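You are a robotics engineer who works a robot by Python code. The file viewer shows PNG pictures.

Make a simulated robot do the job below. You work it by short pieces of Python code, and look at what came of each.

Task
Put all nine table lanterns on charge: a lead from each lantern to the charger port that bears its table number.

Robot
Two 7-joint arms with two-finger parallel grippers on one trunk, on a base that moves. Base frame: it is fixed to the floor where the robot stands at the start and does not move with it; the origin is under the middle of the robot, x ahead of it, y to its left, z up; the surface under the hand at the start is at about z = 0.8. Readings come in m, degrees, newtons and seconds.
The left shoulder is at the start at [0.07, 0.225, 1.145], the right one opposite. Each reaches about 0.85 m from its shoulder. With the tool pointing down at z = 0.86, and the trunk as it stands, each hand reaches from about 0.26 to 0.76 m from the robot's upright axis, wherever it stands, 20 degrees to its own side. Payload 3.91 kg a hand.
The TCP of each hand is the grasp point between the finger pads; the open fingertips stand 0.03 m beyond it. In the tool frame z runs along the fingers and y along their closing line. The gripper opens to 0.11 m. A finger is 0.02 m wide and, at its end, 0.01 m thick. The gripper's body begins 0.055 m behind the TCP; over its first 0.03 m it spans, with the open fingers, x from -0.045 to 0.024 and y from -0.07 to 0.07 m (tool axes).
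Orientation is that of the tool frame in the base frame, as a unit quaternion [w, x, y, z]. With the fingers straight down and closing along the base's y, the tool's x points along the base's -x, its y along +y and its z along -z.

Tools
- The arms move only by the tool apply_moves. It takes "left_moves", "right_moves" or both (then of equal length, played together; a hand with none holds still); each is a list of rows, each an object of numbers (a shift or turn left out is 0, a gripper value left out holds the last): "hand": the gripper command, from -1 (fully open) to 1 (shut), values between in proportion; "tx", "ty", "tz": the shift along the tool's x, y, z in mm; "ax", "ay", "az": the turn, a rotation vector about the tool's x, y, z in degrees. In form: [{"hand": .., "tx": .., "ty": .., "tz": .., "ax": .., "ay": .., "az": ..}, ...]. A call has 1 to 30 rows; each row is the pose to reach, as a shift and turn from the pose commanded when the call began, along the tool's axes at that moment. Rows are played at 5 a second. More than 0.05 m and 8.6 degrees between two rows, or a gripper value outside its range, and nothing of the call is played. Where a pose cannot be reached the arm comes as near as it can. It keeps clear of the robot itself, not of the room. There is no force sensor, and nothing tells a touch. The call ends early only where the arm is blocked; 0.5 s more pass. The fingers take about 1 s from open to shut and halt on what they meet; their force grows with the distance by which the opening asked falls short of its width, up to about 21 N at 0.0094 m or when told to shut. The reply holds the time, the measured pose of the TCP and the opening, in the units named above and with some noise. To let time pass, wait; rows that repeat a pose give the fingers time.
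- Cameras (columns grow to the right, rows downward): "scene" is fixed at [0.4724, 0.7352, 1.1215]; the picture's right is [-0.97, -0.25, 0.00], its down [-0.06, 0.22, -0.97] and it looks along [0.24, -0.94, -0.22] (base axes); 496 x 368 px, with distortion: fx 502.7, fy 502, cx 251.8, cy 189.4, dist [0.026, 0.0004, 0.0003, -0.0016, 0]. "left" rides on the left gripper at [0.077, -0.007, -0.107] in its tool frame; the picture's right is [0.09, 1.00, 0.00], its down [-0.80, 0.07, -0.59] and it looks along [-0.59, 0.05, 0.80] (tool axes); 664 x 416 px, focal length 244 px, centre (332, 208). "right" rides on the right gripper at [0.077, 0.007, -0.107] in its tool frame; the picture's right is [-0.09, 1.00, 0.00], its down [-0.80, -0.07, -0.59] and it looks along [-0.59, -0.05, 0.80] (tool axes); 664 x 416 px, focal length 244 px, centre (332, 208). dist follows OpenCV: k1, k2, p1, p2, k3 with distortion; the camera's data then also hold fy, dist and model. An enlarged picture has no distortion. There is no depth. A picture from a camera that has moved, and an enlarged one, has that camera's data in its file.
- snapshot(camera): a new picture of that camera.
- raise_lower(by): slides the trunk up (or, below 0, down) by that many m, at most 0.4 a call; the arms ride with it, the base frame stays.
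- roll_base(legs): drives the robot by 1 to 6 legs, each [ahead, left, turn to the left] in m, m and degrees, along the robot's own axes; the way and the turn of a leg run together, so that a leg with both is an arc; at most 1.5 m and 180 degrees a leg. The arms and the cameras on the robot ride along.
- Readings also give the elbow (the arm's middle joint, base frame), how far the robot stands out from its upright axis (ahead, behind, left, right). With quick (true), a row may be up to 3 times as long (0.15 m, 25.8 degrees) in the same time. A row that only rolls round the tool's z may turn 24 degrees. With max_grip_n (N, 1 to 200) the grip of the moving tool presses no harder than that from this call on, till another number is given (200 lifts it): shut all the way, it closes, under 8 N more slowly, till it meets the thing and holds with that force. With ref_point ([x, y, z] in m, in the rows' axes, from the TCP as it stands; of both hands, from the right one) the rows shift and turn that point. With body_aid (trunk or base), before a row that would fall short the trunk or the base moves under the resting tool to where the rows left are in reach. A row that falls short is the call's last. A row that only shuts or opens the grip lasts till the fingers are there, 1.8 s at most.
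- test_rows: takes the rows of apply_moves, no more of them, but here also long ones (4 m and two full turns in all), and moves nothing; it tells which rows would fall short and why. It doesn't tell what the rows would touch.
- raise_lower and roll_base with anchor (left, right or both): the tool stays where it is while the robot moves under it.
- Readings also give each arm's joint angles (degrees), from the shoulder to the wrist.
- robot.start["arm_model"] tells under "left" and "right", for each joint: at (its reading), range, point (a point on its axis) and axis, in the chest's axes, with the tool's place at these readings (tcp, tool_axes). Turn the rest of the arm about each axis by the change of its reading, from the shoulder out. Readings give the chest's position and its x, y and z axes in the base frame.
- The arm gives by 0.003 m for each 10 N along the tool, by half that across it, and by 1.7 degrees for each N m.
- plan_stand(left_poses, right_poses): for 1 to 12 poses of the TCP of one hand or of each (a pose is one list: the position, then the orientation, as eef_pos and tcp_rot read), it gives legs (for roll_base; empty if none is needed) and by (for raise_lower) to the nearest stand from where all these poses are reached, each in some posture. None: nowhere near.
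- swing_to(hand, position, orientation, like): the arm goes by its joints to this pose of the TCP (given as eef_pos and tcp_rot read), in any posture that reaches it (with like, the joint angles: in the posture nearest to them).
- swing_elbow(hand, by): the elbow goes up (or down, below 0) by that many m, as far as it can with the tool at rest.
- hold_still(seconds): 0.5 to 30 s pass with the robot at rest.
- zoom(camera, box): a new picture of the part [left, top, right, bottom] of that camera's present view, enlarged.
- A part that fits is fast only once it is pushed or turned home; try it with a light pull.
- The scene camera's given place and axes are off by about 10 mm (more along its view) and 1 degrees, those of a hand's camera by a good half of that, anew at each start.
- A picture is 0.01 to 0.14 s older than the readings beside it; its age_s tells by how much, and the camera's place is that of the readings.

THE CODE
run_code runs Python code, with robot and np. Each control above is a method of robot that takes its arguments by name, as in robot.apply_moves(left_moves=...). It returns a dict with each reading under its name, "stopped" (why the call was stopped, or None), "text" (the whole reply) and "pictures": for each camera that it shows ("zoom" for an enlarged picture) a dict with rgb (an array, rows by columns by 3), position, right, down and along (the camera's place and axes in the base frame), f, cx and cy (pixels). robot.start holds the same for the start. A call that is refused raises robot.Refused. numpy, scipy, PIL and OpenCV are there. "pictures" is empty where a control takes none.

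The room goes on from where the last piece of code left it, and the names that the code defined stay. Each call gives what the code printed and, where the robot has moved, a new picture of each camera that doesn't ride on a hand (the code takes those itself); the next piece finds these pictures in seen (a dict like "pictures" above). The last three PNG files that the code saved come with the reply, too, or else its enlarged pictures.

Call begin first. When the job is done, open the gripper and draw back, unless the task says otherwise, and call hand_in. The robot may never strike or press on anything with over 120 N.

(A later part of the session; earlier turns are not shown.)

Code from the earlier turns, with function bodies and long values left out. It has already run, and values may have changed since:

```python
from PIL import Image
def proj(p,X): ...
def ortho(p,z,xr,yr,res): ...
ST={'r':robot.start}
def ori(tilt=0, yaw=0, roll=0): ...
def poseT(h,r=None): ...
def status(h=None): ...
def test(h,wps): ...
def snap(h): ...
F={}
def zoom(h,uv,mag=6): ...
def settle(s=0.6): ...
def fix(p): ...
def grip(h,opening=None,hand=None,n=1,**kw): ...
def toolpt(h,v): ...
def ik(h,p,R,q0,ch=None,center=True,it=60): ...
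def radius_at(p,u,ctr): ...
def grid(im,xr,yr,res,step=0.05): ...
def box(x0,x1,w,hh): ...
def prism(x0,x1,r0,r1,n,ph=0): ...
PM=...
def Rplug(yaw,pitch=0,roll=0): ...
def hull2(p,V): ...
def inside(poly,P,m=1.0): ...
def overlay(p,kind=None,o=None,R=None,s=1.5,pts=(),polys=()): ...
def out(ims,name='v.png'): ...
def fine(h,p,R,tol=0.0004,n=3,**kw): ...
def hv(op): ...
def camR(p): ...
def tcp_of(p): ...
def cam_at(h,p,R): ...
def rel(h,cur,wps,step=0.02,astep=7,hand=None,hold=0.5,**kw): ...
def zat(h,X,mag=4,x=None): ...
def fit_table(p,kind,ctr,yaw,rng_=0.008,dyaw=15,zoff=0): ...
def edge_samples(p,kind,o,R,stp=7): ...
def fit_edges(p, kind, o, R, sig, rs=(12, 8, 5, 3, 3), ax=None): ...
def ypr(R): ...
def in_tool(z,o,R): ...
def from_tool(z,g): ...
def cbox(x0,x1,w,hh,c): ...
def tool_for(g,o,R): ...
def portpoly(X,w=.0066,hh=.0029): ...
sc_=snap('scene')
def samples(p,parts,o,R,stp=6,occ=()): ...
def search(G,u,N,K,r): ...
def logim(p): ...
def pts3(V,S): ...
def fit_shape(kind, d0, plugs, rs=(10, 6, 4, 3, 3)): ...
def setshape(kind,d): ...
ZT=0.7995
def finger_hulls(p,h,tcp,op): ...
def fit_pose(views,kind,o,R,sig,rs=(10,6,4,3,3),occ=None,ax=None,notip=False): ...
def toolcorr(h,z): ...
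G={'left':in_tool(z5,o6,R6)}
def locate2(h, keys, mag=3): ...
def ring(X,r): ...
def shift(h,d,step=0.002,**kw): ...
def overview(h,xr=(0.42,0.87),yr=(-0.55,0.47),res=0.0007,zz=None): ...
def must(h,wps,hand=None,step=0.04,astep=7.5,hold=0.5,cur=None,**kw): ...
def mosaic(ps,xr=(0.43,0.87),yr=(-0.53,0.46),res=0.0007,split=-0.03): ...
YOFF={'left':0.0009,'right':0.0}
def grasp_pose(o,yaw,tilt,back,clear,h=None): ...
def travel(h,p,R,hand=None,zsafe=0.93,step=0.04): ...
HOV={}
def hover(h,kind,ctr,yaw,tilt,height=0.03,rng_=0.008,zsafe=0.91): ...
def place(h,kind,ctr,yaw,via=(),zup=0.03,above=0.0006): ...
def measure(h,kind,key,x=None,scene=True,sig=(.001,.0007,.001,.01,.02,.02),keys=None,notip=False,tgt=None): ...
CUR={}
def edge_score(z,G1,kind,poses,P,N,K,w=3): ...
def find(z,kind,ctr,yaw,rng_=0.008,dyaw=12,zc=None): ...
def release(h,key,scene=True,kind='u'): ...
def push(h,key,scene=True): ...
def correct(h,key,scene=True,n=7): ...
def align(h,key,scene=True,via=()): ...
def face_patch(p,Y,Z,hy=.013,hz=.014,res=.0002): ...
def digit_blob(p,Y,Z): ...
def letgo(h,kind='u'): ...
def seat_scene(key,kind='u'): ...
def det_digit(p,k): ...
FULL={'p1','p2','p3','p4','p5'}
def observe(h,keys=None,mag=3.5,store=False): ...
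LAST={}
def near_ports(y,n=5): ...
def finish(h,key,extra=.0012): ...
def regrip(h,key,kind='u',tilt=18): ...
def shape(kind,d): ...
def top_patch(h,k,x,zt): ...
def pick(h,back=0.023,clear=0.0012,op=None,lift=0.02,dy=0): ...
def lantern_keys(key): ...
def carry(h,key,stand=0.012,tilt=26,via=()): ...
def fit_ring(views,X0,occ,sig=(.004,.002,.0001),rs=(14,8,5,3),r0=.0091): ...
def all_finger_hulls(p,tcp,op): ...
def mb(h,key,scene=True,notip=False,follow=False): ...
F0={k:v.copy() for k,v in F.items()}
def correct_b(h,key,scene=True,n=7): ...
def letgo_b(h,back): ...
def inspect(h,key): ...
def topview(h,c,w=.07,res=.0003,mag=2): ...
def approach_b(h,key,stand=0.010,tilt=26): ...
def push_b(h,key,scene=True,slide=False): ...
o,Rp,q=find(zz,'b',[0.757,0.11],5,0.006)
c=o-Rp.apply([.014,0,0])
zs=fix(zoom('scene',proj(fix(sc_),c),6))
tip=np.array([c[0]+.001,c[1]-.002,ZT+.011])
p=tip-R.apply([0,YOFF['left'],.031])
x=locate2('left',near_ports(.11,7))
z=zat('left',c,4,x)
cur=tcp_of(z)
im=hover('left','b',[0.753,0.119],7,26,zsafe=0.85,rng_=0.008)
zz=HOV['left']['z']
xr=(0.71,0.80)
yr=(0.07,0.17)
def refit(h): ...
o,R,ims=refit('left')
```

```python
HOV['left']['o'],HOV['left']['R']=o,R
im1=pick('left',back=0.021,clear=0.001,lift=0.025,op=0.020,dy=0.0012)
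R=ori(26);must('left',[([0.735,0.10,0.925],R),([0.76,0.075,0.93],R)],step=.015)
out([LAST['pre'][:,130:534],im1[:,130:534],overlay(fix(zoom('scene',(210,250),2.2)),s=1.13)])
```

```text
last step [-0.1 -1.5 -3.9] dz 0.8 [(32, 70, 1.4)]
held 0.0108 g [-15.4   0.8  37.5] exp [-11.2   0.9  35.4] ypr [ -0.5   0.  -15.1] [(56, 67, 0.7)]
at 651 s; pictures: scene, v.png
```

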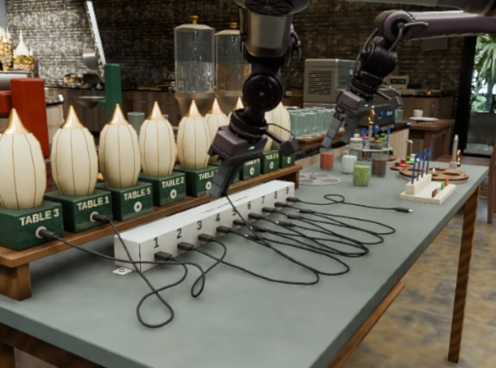

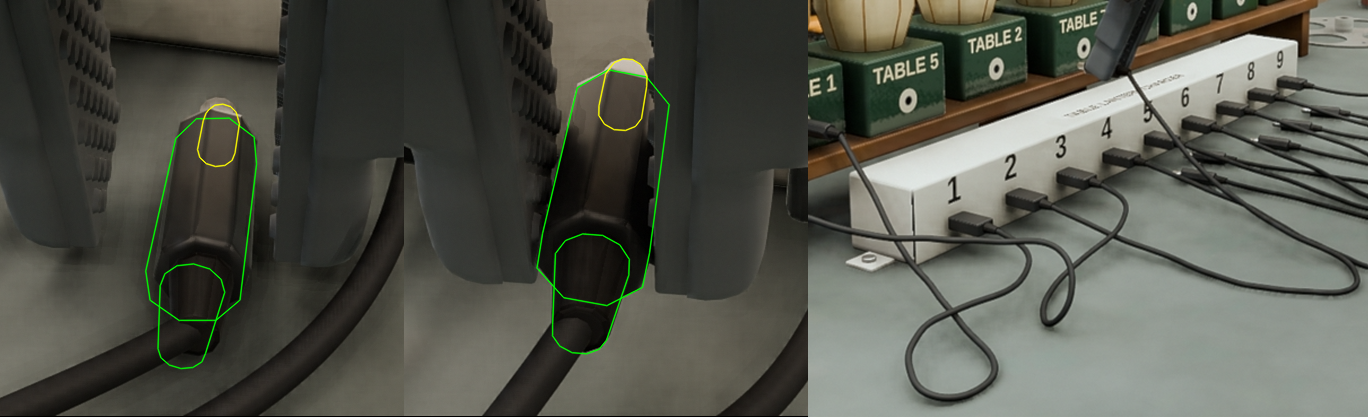

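```python
approach_b('left','s2');i0=correct_b('left','s2');out(i0)
ims=push_b('left','s2');letgo_b('left',CUR['left'][0]-.001);FULL.add('s2');out(i0+inspect('left','s2'))
```

```text
plug-s2 [-20.4   0.1   1.4] ypr [ -0.6  -0.9 -12.6] slip [ 0.4 -0.  -0.8] [(58, 66, 0.5), (25, 29, 0.0)] ring moved [ 0.  -0.3 -0.1] [(30, 0.5), (120, 0.0)] 7
  plug-s2 [-12.2   0.4  -0.6] ypr [ -0.5  -1.1 -11.7] slip [ 0.1  0.  -0.2] [(59, 65, 0.5), (25, 26, 0.4)] ring moved [ 0.1 -0.4 -0.1] [(20, 0.4), (96, 0.1)] 7
  plug-s2 [-13.4  -0.6  -0.2] ypr [ -0.5  -1.  -11.7] slip [-0. -0.  0.] [(57, 65, 0.5), (25, 26, 0.4)] ring moved [ 0.  -0.4 -0.1] [(18, 0.4), (103, 0.1)] 7
  plug-s2 [-13.4   0.6   0.5] ypr [ -0.4  -1.  -12. ] slip [-0.1  0.1  0. ] [(57, 65, 0.5), (26, 27, 0.5)] ring moved [ 0.1 -0.4 -0.1] [(19, 0.5), (101, 0.0)] 7
left [0.8405 0.0711 0.916 ] [26.37 -0.23  0.28] open 0.0108 j [92.0, 13.6, -108.0, 64.0, -58.5, -11.5, 140.7] elb [0.532 0.278 1.23 ]
  read [12.3  0.1 -1.2]
  plug-s2 [-0.7  0.2 -0.1] ypr [ -0.5  -1.6 -11.9] slip [ 0.2 -0.   0.1] [(53, 59, 0.5), (15, 18, 0.5)] ring moved [-0.1 -0.3 -0.1] [(15, 0.4), (51, 0.5)] 5
   abs [-0.8 -0.1 -0.2] over 4.0
  plug-s2 [ 0.2 -0.2 -0.2] ypr [ -0.3  -2.1 -11. ] slip [ 0.   0.1 -0.1] [(53, 59, 0.5), (17, 18, 0.5)] ring moved [-0.4  0.2  0. ] [(15, 0.7), (41, 0.5)] 5
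   abs [-0.3  0.  -0.2] over 4.8
  plug-s2 [ 0.3 -0.1 -0.3] ypr [ -0.2  -2.  -11.2] slip [-0.  0. -0.] [(55, 62, 0.5), (15, 17, 0.5)] ring moved [-0.   0.1  0. ] [(15, 0.4), (35, 0.5)] 5
   abs [ 0.3  0.  -0.2] over 5.7
s2 gap [ 0.  -0.1  0.1] [-0.4 -0.8 -9.9] [(27, 36, 0.6), (43, 68, 0.5)] ring moved [ 0.4 -0.1 -0. ] [(88, 0.5), (86, 0.0)]
at 675 s; pictures: scene, v.png
```

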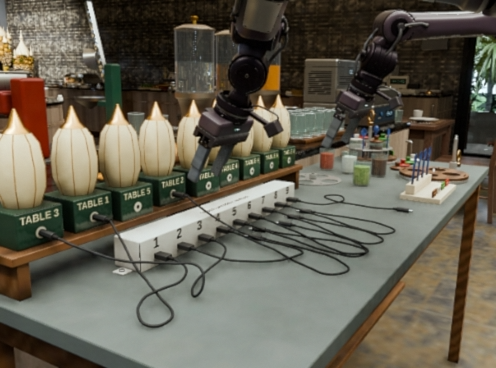

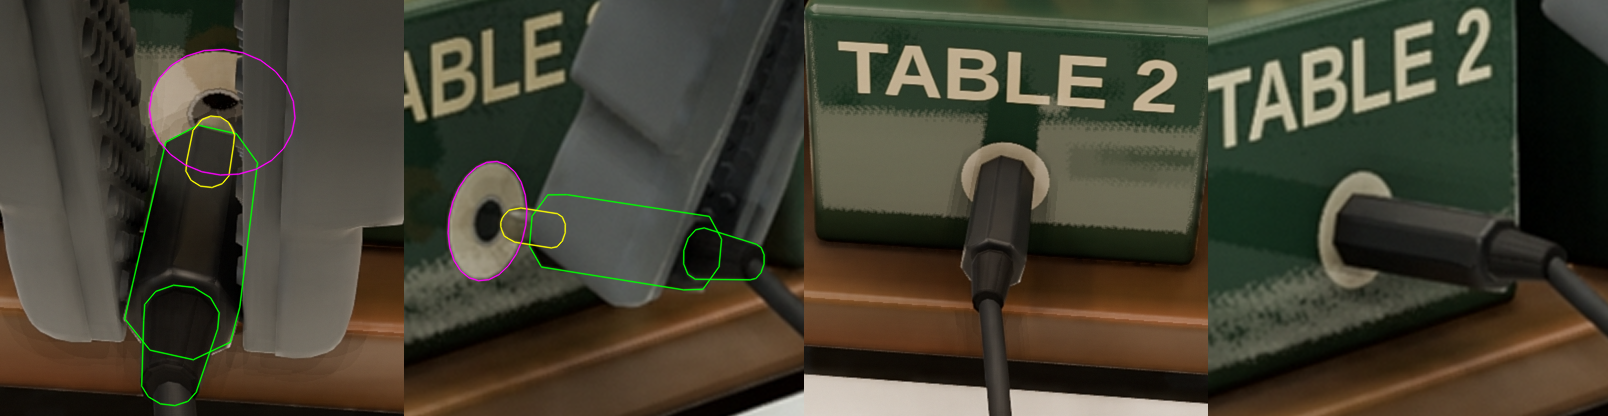

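```python
must('left',[([0.74,0.05,0.97],ori(22,-5)),([0.70,-0.04,0.95],ori(14,-10))],hand=-1);status('left')
zz=fix(snap('left'));z2=zat('left',[0.72,-0.04,ZT],1.7);xr=(0.64,0.82);yr=(-0.2,0.12)
out([grid(ortho(z2,ZT+.005,xr,yr,.0003),xr,yr,.0003,.02),overlay(fix(zoom('scene',proj(fix(sc_),np.array([.72,-0.04,.81])),5)),s=1.2)])
```

```text
left [ 0.7013 -0.0414  0.9486] [13.9  -9.7   0.06] open 0.1098 j [97.2, 5.9, -101.7, 79.7, -74.2, -3.7, 154.4] elb [0.533 0.238 1.254]
at 677 s; pictures: scene, v.png
```

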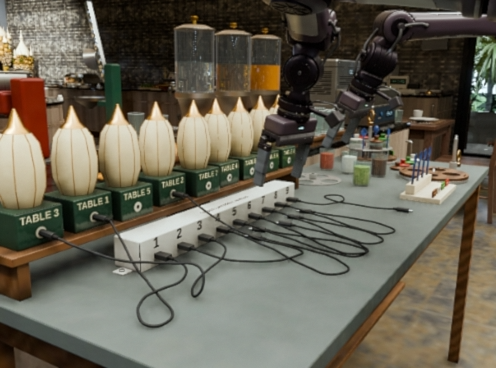

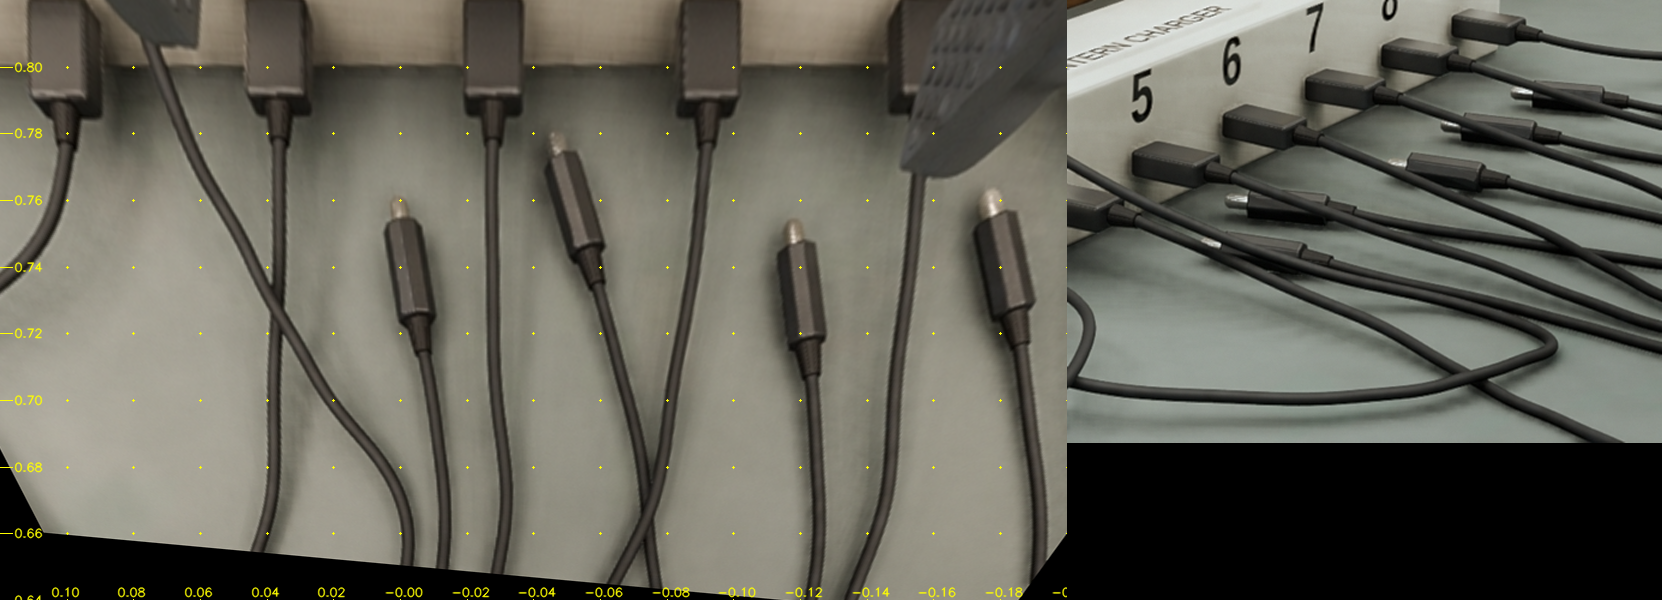

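```python
must('right',[([0.66,-0.42,1.0],ori(25))])
o=np.array([0.758,-0.052,0])+Rplug(14).apply([.013,0,0]);pg,Rg=grasp_pose(o,14,26,.023,.001,'left')
print(test('left',[(pg+[0,0,.07],Rg),(pg,Rg)]));print(ik('left',pg,Rg,ST['r']['left_joint angles']))
im=hover('left','b',[0.758,-0.052],14,26,zsafe=0.90,rng_=0.006);status('left');out([im])
```

```text
every row is in reach
(array([ 39.27223107,  -3.34916697, -47.84108973,  67.25584452, -31.97329533, -82.40262031,  91.35127574]), np.float64(2.5748813241687586e-16), np.float64(19.650833034696355), array([0.43574292, 0.19110822, 0.9959273 ]))
found b [ 0.7708 -0.0484  0.805 ] [16.3 -0.  -0.8] [(59, 59, 0.5), 0.44]
left [ 0.7468 -0.0568  0.8643] [26.23 14.09  0.35] open 0.0504 j [84.7, -6.3, -106.0, 60.4, -70.1, -23.2, 171.1] elb [0.53  0.173 1.187]
at 680 s; pictures: scene, v.png
```

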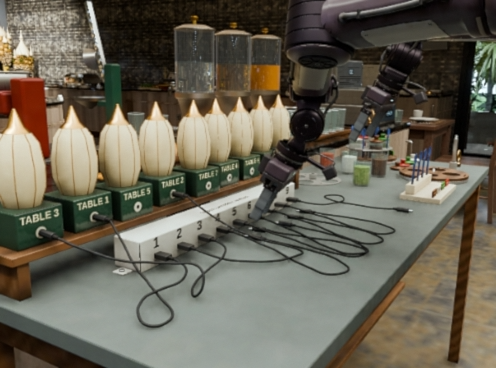

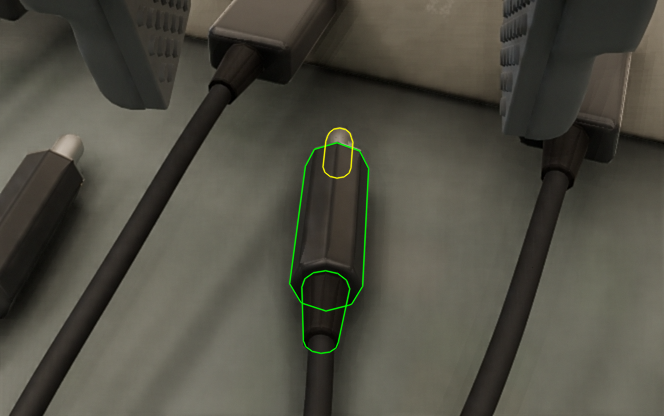

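```python
def pick(h,back=0.023,clear=0.0012,op=None,lift=0.02,dy=0,dyaw=0):
    H=HOV[h];kind=H['kind'];o,Rp=H['o'],H['R'];op=op or PM[kind]['w']+0.013
    def gp(o,Rp,cl):
        c=o-Rp.apply([.016,0,0]);yw=ypr(Rp)[0]+dyaw;o_=c+Rplug(yw).apply([.016,0,0]);return grasp_pose(o_,yw,H['tilt'],back,cl,h)+(o_,yw)
    p,R,_,_=gp(o,Rp,0.0045);cur=tcp_of(H['z']);p=p+R.apply([0,dy,0])
    grip(h,op)
    rel(h,cur,[(p+[0,0,.016],R),(p,R)],step=0.008)
    z=zat(h,o-Rp.apply([.012,0,0]),5);best=None
    for dx in(0,-.002,.002):
        f=fit_pose([z],kind,o+Rp.apply([dx,0,0]),Rp,[.003,.003,.0003,.002 if kind=='u' else .1,.002,.05],rs=(14,8,5,3));s=f[2][0][0]/f[2][0][1]-.15*f[2][0][2]
        if best is None or s>best[0]: best=(s,f)
    o2,R2,q=best[1];dz=o2[2]-(ZT+PM[kind]['zc']);LAST['pre']=overlay(z,kind,o2,R2,1)
    p,R,o_,yw=gp(o2,R2,clear);cur=tcp_of(z);print('last step',((p-cur[0])*1000).round(1),'dz',round(dz*1000,1),q)
    rel(h,cur,[(p,R)],step=0.002)
    w=grip(h,hand=1);settle(0.5)
    g=(R.inv().apply(o_-p),R.inv()*Rplug(yw,0,ypr(R2)[2]))
    cur=poseT(h);rel(h,cur,[(cur[0]+[0,0,lift],cur[1])],step=0.007)
    z=zat(h,toolpt(h,g[0])-Rp.apply([.014,0,0]),6);o3,R3=from_tool(z,g);best=None
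    for dx in(0,-.0025,.0025):
        f=fit_pose([z],kind,o3+R3.apply([dx,0,0]),R3,[.002,.0015,.001,.02 if kind=='u' else .2,.04,.02],rs=(14,10,6,4,3),occ=[finger_hulls(z,h,tcp_of(z),w)]);s=f[2][0][0]/f[2][0][1]-.15*f[2][0][2]
        if best is None or s>best[0]: best=(s,f)
    o4,R4,q=best[1]
    G[h]=in_tool(z,o4,R4);print('held',ST['r'][h+'_opening'],'g',(G[h][0]*1000).round(1),'exp',(g[0]*1000).round(1),'ypr',ypr(ori(H['tilt'])*G[h][1]),q)
    return overlay(z,kind,o4,R4,1)
im1=pick('left',back=0.023,clear=0.001,lift=0.025,op=0.022,dy=-0.001,dyaw=-6);status('left')
R=ori(26);must('left',[([0.715,-0.04,0.93],ori(26,2)),([0.71,0.07,0.96],R),([0.75,0.175,0.94],R)],step=.015)
out([LAST['pre'][:,130:534],im1[:,130:534],overlay(fix(zoom('scene',(230,250),2.0)),s=1.4)])
```

```text
last step [ 1.9  1.3 -2.8] dz -0.4 [(61, 64, 0.8)]
held 0.0108 g [-13.7   0.9  39.8] exp [-12.5   0.9  37.4] ypr [-0.7  1.3 -9.4] [(66, 73, 0.7)]
left [ 0.7436 -0.0541  0.8579] [25.93  9.9   0.01] open 0.0108 j [79.2, -2.5, -97.7, 62.2, -70.7, -31.2, 162.1] elb [0.526 0.193 1.16 ]
at 693 s; pictures: scene, v.png
```

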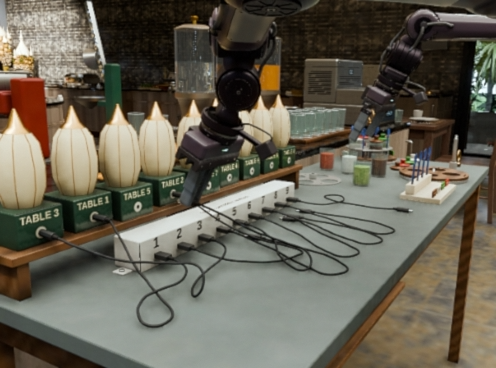

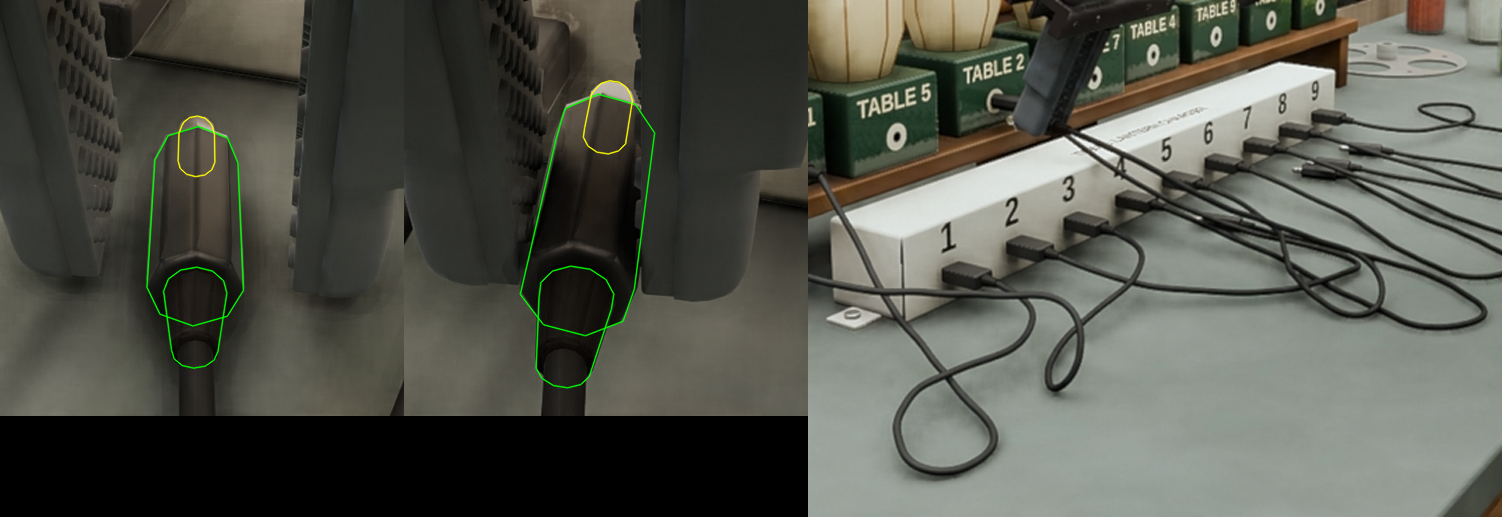

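```python
approach_b('left','s5');i0=correct_b('left','s5');g=G['left'][0]*1000;print(g,'axis above corner',(10-g[0])*.438-(g[2]-31)*.899);out(i0)
```

```text
plug-s5 [-19.7   0.6   2.8] ypr [-0.9  1.1 -7.8] slip [ 0.5 -0.2 -1.2] [(61, 70, 1.4), (22, 41, 1.3)] ring moved [ 0.1 -0.3 -0.2] [(29, 0.4), (109, 0.1)] 5
  plug-s5 [-14.2   0.1  -0.4] ypr [-0.7 -1.  -8.2] slip [ 0.4 -0.1 -0.5] [(60, 68, 1.2), (31, 34, 0.2)] ring moved [ 0.2 -0.4 -0.1] [(19, 0.4), (88, 0.5)] 5
  plug-s5 [-13.2   0.6   0.3] ypr [-0.8 -1.1 -9.4] slip [ 0.  -0.  -0.1] [(59, 66, 1.0), (31, 34, 0.5)] ring moved [ 0.4 -0.5 -0.1] [(18, 0.5), (84, 0.4)] 5
  plug-s5 [-13.3   0.1   0.8] ypr [ -0.7  -1.1 -10.9] slip [ 0.  0. -0.] [(61, 67, 1.0), (29, 33, 0.5)] ring moved [ 0.3 -0.5 -0.1] [(17, 0.5), (87, 0.1)] 5
  plug-s5 [-13.2   0.1  -0.8] ypr [-0.6 -1.  -9.2] slip [-0.   0.   0.1] [(58, 67, 1.0), (31, 34, 0.5)] ring moved [ 0.2 -0.4 -0.1] [(18, 0.4), (84, 0.0)] 5
  plug-s5 [-12.9   0.3   0.2] ypr [-0.7 -0.9 -9.6] slip [-0.  -0.   0.1] [(58, 67, 1.0), (32, 34, 0.1)] ring moved [ 0.1 -0.3 -0. ] [(18, 0.0), (85, 0.0)] 5
left [0.8294 0.1839 0.9185] [25.6  -0.19 -0.2 ] open 0.0107 j [88.7, 32.7, -99.7, 74.0, -59.7, -14.9, 129.2] elb [0.499 0.372 1.213]
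[-12.84812541   0.64188996  38.26891061] axis above corner 3.4727282902486687
at 709 s; pictures: scene, v.png
```

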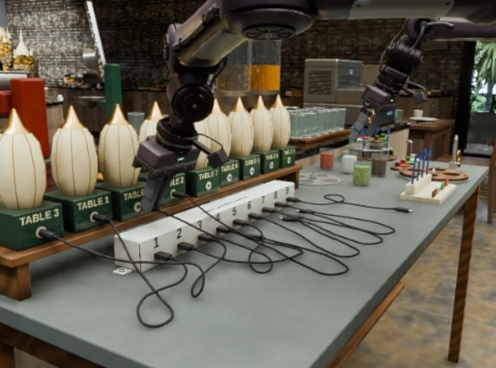

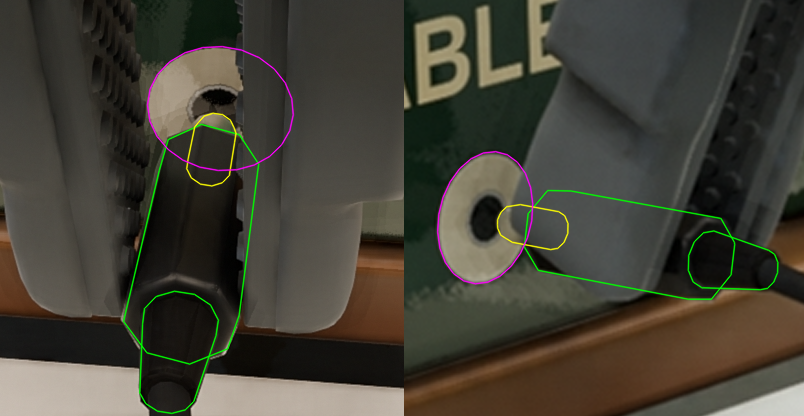

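```python
ims=push_b('left','s5',slide=True);out(ims)
```

```text
read [13.3 -1.3  0.1]
  plug-s5 [ 0.4 -0.6 -0.4] ypr [-0.8 -2.  -9.3] slip [ 0.3 -0.  -0.2] [(51, 61, 0.9), (25, 27, 0.1)] ring moved [-0.4  0.2  0.2] [(14, 0.2), (36, 0.2)] 3
   abs [-0.  -0.4 -0.2] over 3.1
  plug-s5 [-0.  -0.1 -0.2] ypr [-0.8 -2.1 -9.8] slip [ 0.  0. -0.] [(50, 61, 0.9), (25, 27, 0.1)] ring moved [ 0.  -0.3 -0.1] [(15, 0.2), (36, 0.4)] 3
   abs [-0.  -0.4 -0.2] over 4.5
  plug-s5 [ 0.1 -0.1 -0.2] ypr [ -0.4  -1.7 -10.7] slip [ 0.   0.1 -0.3] [(55, 62, 0.9), (24, 26, 0.5)] ring moved [ 1.1 -0.9 -0.1] [(14, 0.3), (36, 0.5)] 3
   abs [ 1.2 -1.1 -0.3] over 4.7
  plug-s5 [ 0.4 -0.3 -0.4] ypr [ -0.3  -1.5 -12. ] slip [ 0.1  0.  -0.3] [(54, 62, 1.0), (22, 24, 0.5)] ring moved [ 2.1 -0.6 -0. ] [(15, 0.3), (34, 0.6)] 2
   abs [ 2.5 -1.  -0.5] over 4.7
  plug-s5 [ 1.1 -1.4 -0.9] ypr [ -0.5  -1.6 -12.3] slip [ 0.1 -0.  -0.2] [(54, 62, 1.0), (22, 24, 0.5)] ring moved [2.5 0.5 0.5] [(10, 0.6), (32, 0.4)] 2
   abs [ 3.6 -0.9 -0.4] over 5.1
at 718 s; pictures: scene, v.png
```

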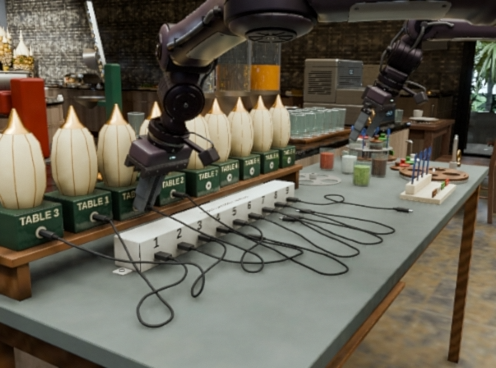

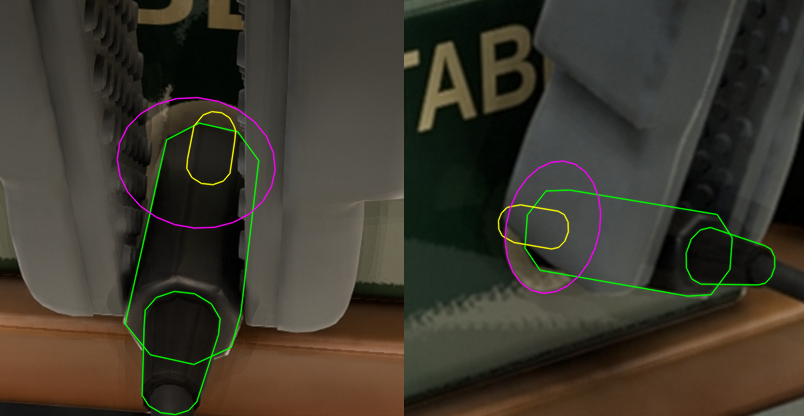

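```python
letgo_b('left',CUR['left'][0]-.001);FULL.add('s5');F['s5']=F0['s5']+[.0034,-.0008,0];i1=inspect('left','s5')
must('left',[([0.74,0.10,0.98],ori(22,-5)),([0.68,-0.02,0.95],ori(14,-10))],hand=-1)
z2=zat('left',[0.70,-0.03,ZT],1.5);xr=(0.62,0.82);yr=(-0.2,0.14)
out(i1,'w.png');out([grid(ortho(z2,ZT+.005,xr,yr,.0004),xr,yr,.0004,.02),overlay(fix(zoom('scene',proj(fix(sc_),np.array([.68,-0.02,.81])),3.5)),s=1.36)])
```

```text
s5 gap [ 0.1 -0.1 -0.1] [-0.  -0.3 -0.7] [(29, 39, 0.5), (60, 77, 0.1)] ring moved [ 3.7 -0.7 -0. ] [(87, 0.5), (87, 0.1)]
at 727 s; pictures: scene, w.png, v.png
```

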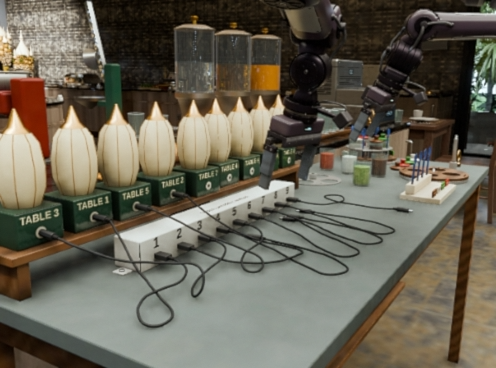

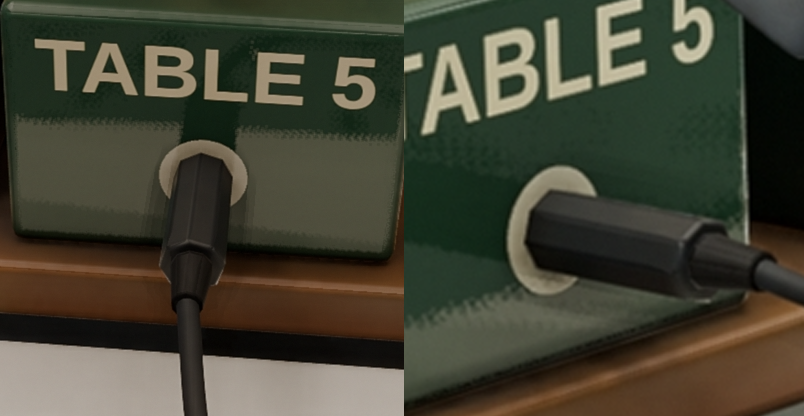

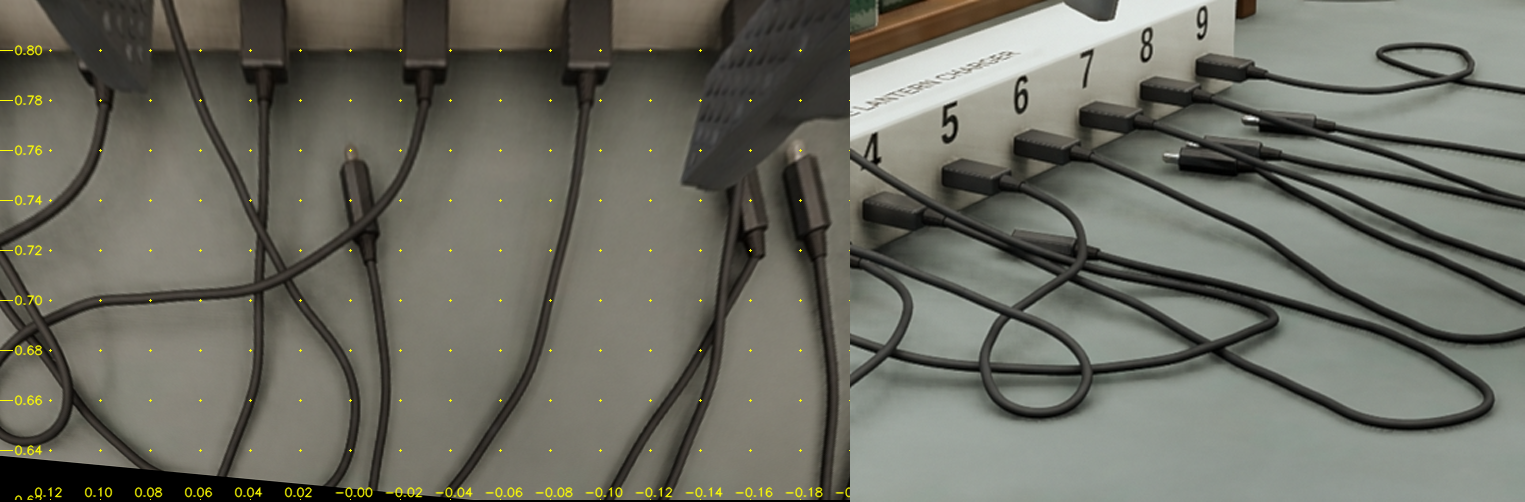

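```python
F['s5']=F0['s5']+[.0037,-.0007,0]
must('left',[([0.695,-0.011,0.875],ori(6,0))],hand=hv(0.06));status('left')
x=locate2('left',near_ports(0,7));z2=zat('left',[0.70,-0.01,ZT],2.2,x);print(LAST['keys'])
xr=(0.65,0.77);yr=(-0.07,0.05);out([grid(ortho(z2,ZT+.003,xr,yr,.0002),xr,yr,.0002,.01)])
```

```text
left [ 0.698  -0.009   0.8752] [ 5.92  0.01 -0.06] open 0.0601 j [86.5, 6.0, -103.4, 70.8, -73.1, -4.3, 155.2] elb [0.533 0.238 1.211]
['d8']
at 728 s; pictures: scene, v.png
```

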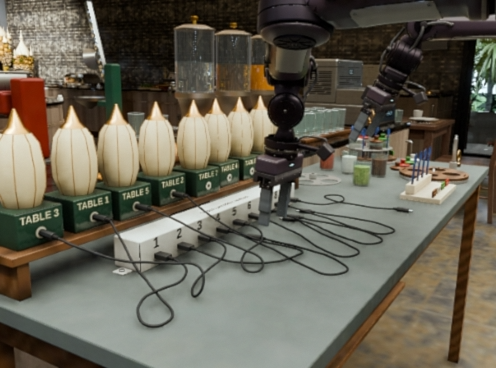

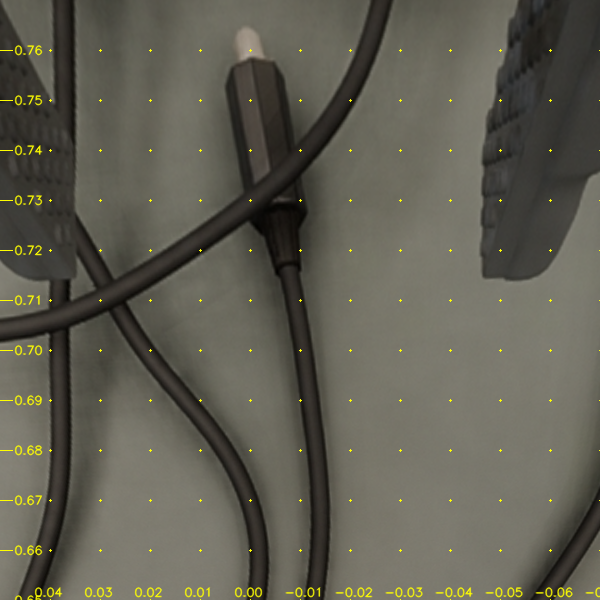

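```python
def tip_pose(h,c,yaw,tilt,clear):
    R=ori(tilt,yaw);low=np.r_[c[:2],ZT+clear]+R.apply([.01,0,0])*[1,1,0]
    return low-R.apply([.01,YOFF[h],.031]),R
grip('left',0.012);p,R=tip_pose('left',np.array([0.699,-0.0103]),7,3,0.004)
rel('left',tcp_of(z2),[(p+[0,0,.015],R),(p,R)],step=.006)
z=zat('left',[0.70,-0.01,ZT],3.5);cur=tcp_of(z);print((p-cur[0])*1000);i0=overlay(z,s=1)[:,130:534]
p,R=tip_pose('left',np.array([0.699,-0.0103]),7,3,0.0005);rel('left',cur,[(p,R)],step=.002)
print(grip('left',hand=1));settle();i1=overlay(zat('left',[0.70,-0.01,ZT],3.5),s=1)[:,130:534];print(ST['r']['left_opening'])
out([i0,i1])
```

```text
[-0.12359888 -0.39832528 -0.99659492]
0.0028
0.0028
at 735 s; pictures: scene, v.png
```

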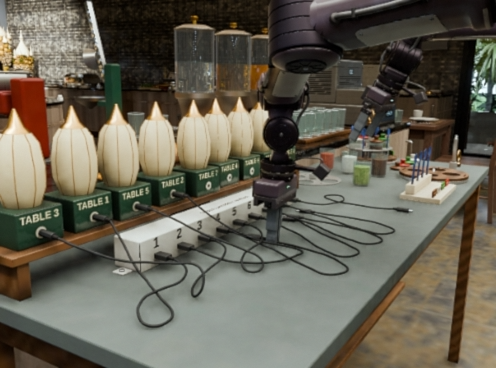

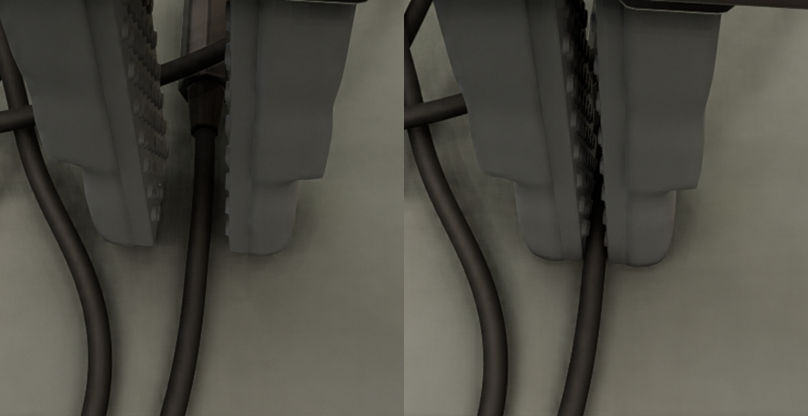

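```python
p0,R_=poseT('left')
rel('left',(p0,R_),[(p0+[0,0,.0015],R_),(p0+[-.025,-.008,.0015],ori(3,2)),(p0+[-.052,-.018,.0015],ori(3,-10))],step=.004)
print(ST['r']['left_opening']);grip('left',0.012);shift('left',[0,0,.05],step=.01);grip('left',0.07)
z2=zat('left',[0.69,-0.02,ZT],2.0);xr=(0.63,0.77);yr=(-0.09,0.05);out([grid(ortho(z2,ZT+.005,xr,yr,.0003),xr,yr,.0003,.02),overlay(fix(zoom('scene',proj(fix(sc_),np.array([.68,-0.02,.81])),5)),s=1.26)])
```

```text
0.0028
at 744 s; pictures: scene, v.png
```

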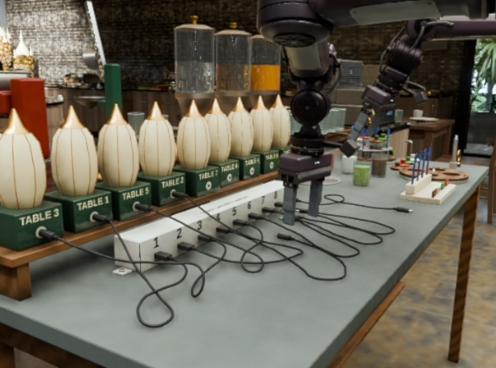

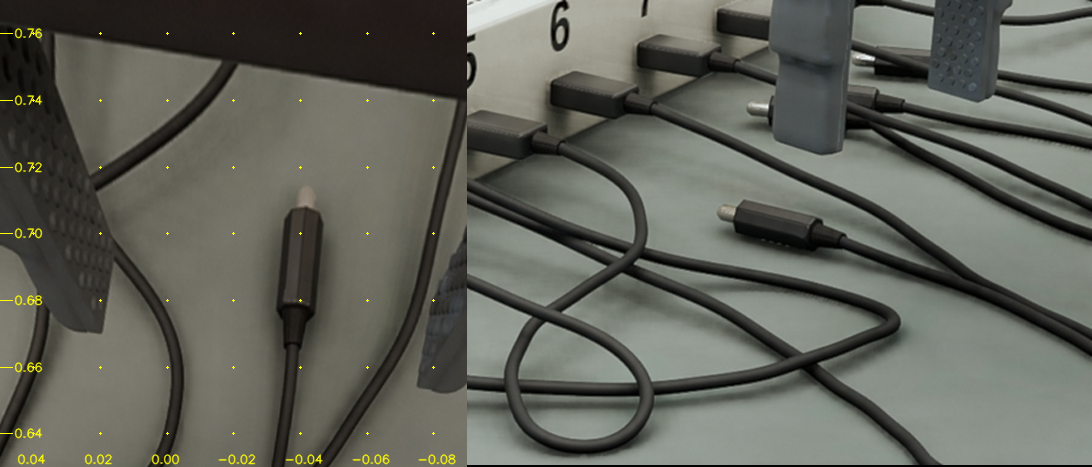

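```python
must('left',[([0.65,0.0,0.97],ori(12,-8)),([0.64,0.2,1.02],ori(22)),([0.62,0.33,1.08],ori(25))],hand=-1)
must('right',[([0.68,-0.2,0.97],ori(26))])
im=hover('right','b',[0.691,-0.040],-5,26,zsafe=0.92,rng_=0.006);status('right')
assert np.linalg.norm(HOV['right']['o'][:2]-[0.704,-0.041])<.005
im1=pick('right',back=0.022,clear=0.0007,lift=0.025)
R=ori(26);must('right',[([0.69,-0.06,0.93],R),([0.76,-0.125,0.935],R)],step=.015)
out([im[:,130:534],im1[:,130:534],overlay(fix(zoom('scene',(260,235),2.5)),s=1.4)])
```

```text
found b [ 0.703  -0.0409  0.8051] [-5.3  0.   1.2] [(65, 65, 0.1), 0.5]
right [ 0.6783 -0.0373  0.8633] [25.96 -5.48 -0.36] open 0.0502 j [80.7, 19.0, -102.8, 94.0, -69.6, -35.6, 167.9] elb [ 0.521 -0.304  1.185]
last step [-1.7  1.2 -2.3] dz -0.2 [(76, 79, 0.9)]
held 0.0106 g [-11.9   0.1  36. ] exp [-11.8  -0.   36.5] ypr [-0.2 -0.5  2.6] [(58, 60, 0.6)]
at 764 s; pictures: scene, v.png
```

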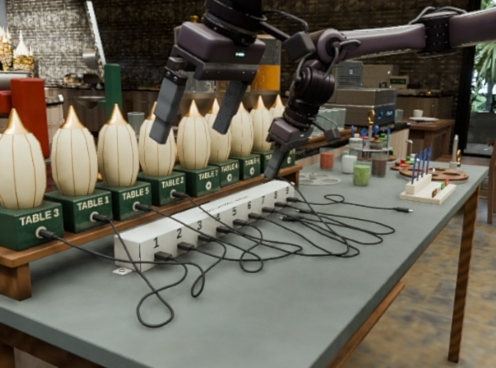

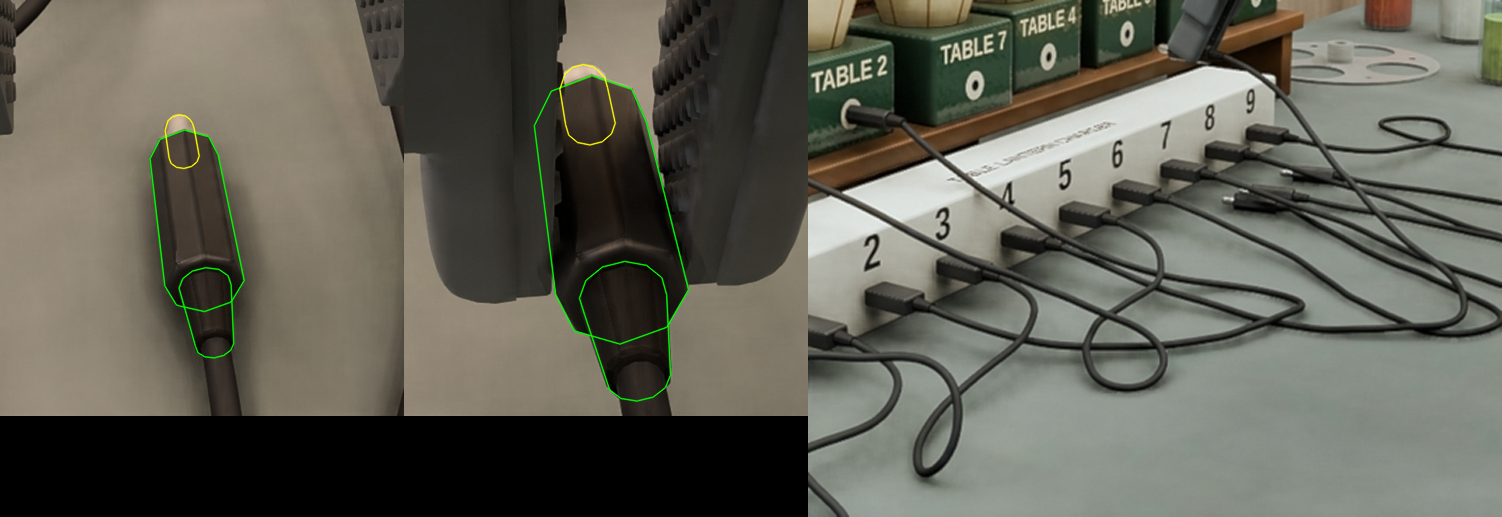

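```python
approach_b('right','s4');i0=correct_b('right','s4');out(i0)
ims=push_b('right','s4');letgo_b('right',CUR['right'][0]-.001);FULL.add('s4');out(i0+inspect('right','s4'))
```

```text
plug-s4 [-17.6   0.7  -1.2] ypr [ 0.2 -0.4  4.6] slip [-0.4  0.3  0.4] [(53, 59, 1.0), (29, 32, 0.4)] ring moved [-0.3  0.2  0. ] [(20, 0.0), (113, 0.0)] 6
  plug-s4 [-12.4  -0.5   0.8] ypr [ 0.4 -0.3  8. ] slip [ 0.   0.1 -0.2] [(55, 57, 0.6), (30, 31, 0.5)] ring moved [-0.4  0.4  0.1] [(18, 0.4), (102, 0.1)] 5
  plug-s4 [-13.1   0.2  -0.7] ypr [ 0.3 -0.1  7.9] slip [-0. -0.  0.] [(54, 57, 1.0), (29, 31, 0.5)] ring moved [-0.4  0.3  0. ] [(17, 0.1), (102, 0.0)] 5
  plug-s4 [-13.3   0.8   0.9] ypr [ 0.3 -0.1  8.1] slip [-0.  -0.   0.1] [(56, 57, 0.8), (30, 31, 0.5)] ring moved [-0.4  0.3  0. ] [(15, 0.0), (101, 0.0)] 5
  plug-s4 [-13.3  -0.8  -1. ] ypr [0.3 0.  9.6] slip [-0.   0.  -0.1] [(54, 56, 0.5), (28, 31, 0.5)] ring moved [-0.3  0.2  0. ] [(25, 0.4), (103, 0.0)] 5
  plug-s4 [-12.8  -0.2   0.4] ypr [0.4 0.  9.9] slip [-0.  -0.   0.1] [(53, 56, 0.5), (30, 31, 0.5)] ring moved [-0.4  0.3  0. ] [(16, 0.2), (102, 0.0)] 5
right [ 0.8433 -0.129   0.9172] [25.92 -0.25  0.1 ] open 0.0106 j [84.6, 23.3, -95.6, 65.6, -60.8, -18.6, 129.2] elb [ 0.518 -0.329  1.208]
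  read [14.   0.7 -0.7]
  plug-s4 [-0.  0.  0.] ypr [ 0.3 -0.6  7.7] slip [ 0.1 -0.1  0.1] [(51, 53, 0.4), (20, 24, 0.6)] ring moved [-0.4  0.1 -0. ] [(12, 0.3), (32, 0.1)] 3
   abs [-0.4  0.1  0. ] over 3.0
  plug-s4 [0.  0.3 0.1] ypr [ 0.7 -0.2 10. ] slip [-0.1  0.1 -0. ] [(49, 54, 0.6), (20, 24, 1.1)] ring moved [-0.3  0.  -0. ] [(12, 0.2), (31, 0.1)] 3
   abs [-0.2  0.3  0.1] over 4.2
  plug-s4 [-0.2  0.2  0.1] ypr [ 0.6 -0.5  9.7] slip [ 0.2 -0.  -0.3] [(52, 55, 0.8), (19, 23, 0.8)] ring moved [0.  0.1 0. ] [(12, 0.1), (34, 0.5)] 3
   abs [-0.2  0.3  0.2] over 5.6
s4 gap [ 0.3  0.  -0. ] [ 0.   4.1 -0.6] [(28, 42, 1.3), (53, 62, 0.6)] ring moved [ 0.3 -0.2 -0.1] [(86, 0.5), (81, 0.0)]
at 794 s; pictures: scene, v.png
```

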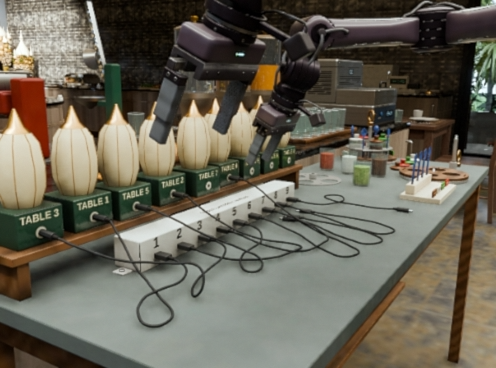

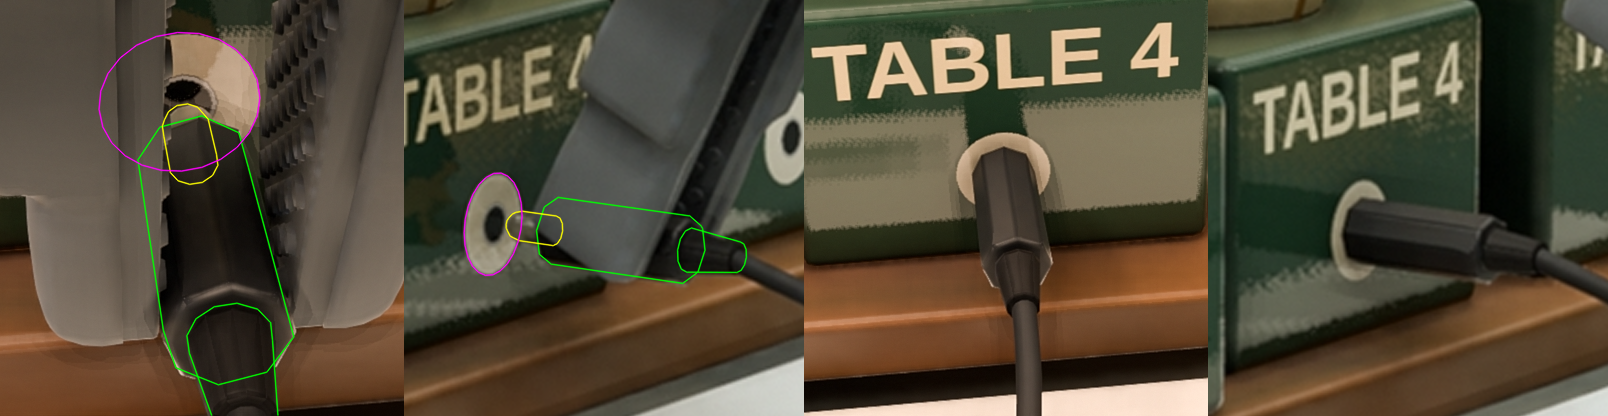

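```python
must('right',[([0.74,-0.15,0.98],ori(22)),([0.60,-0.17,0.96],ori(10))],hand=-1);status('right')
z2=zat('right',[0.66,-0.17,ZT],1.25);xr=(0.52,0.82);yr=(-0.40,0.04)
A=grid(ortho(z2,ZT+.004,xr,yr,.0004),xr,yr,.0004,.04)
must('right',[([0.52,-0.2,0.95],ori(6))])
z3=fix(snap('right'));xr=(0.44,0.70);B=grid(ortho(z3,ZT+.004,xr,yr,.0004),xr,yr,.0004,.04)
Image.fromarray(np.vstack([A,B])).save('v.png')
```

```text
right [ 0.6035 -0.1687  0.9608] [10.09  0.2  -0.05] open 0.1098 j [102.6, 46.7, -107.9, 119.6, -75.1, -6.6, 161.7] elb [ 0.452 -0.433  1.28 ]
at 798 s; pictures: scene, v.png
```

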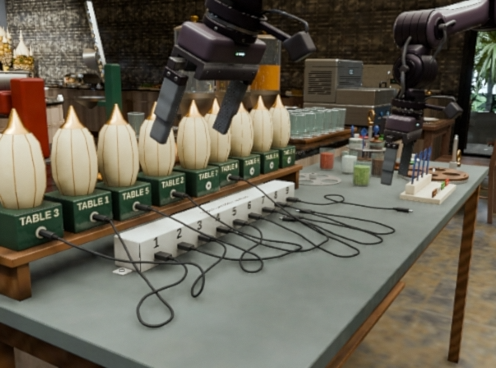

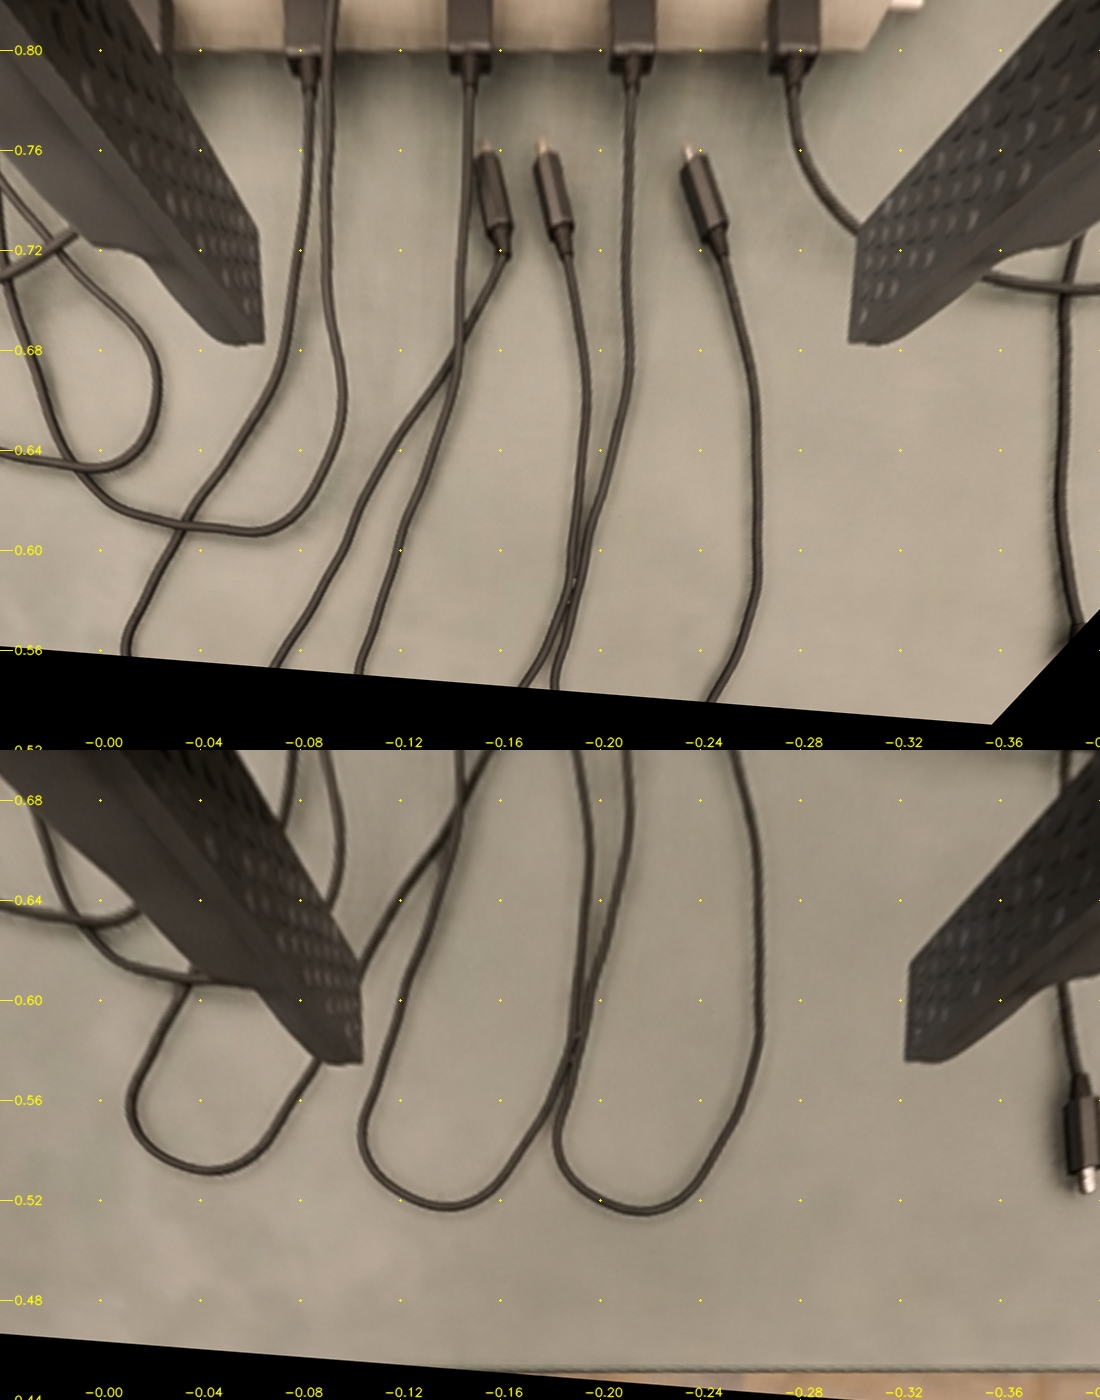

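```python
must('right',[([0.66,-0.18,0.93],ori(22))])
im=hover('right','b',[0.741,-0.181],14,26,zsafe=0.90,rng_=0.005);status('right');out([im])
```

```text
found b [ 0.7542 -0.1781  0.805 ] [12.2  0.   1.5] [(63, 64, 0.2), 0.51]
right [ 0.7262 -0.1853  0.8619] [26.01 13.79  0.06] open 0.05 j [91.4, 44.5, -118.6, 97.9, -41.0, -18.6, 124.6] elb [ 0.456 -0.423  1.236]
at 801 s; pictures: scene, v.png
```

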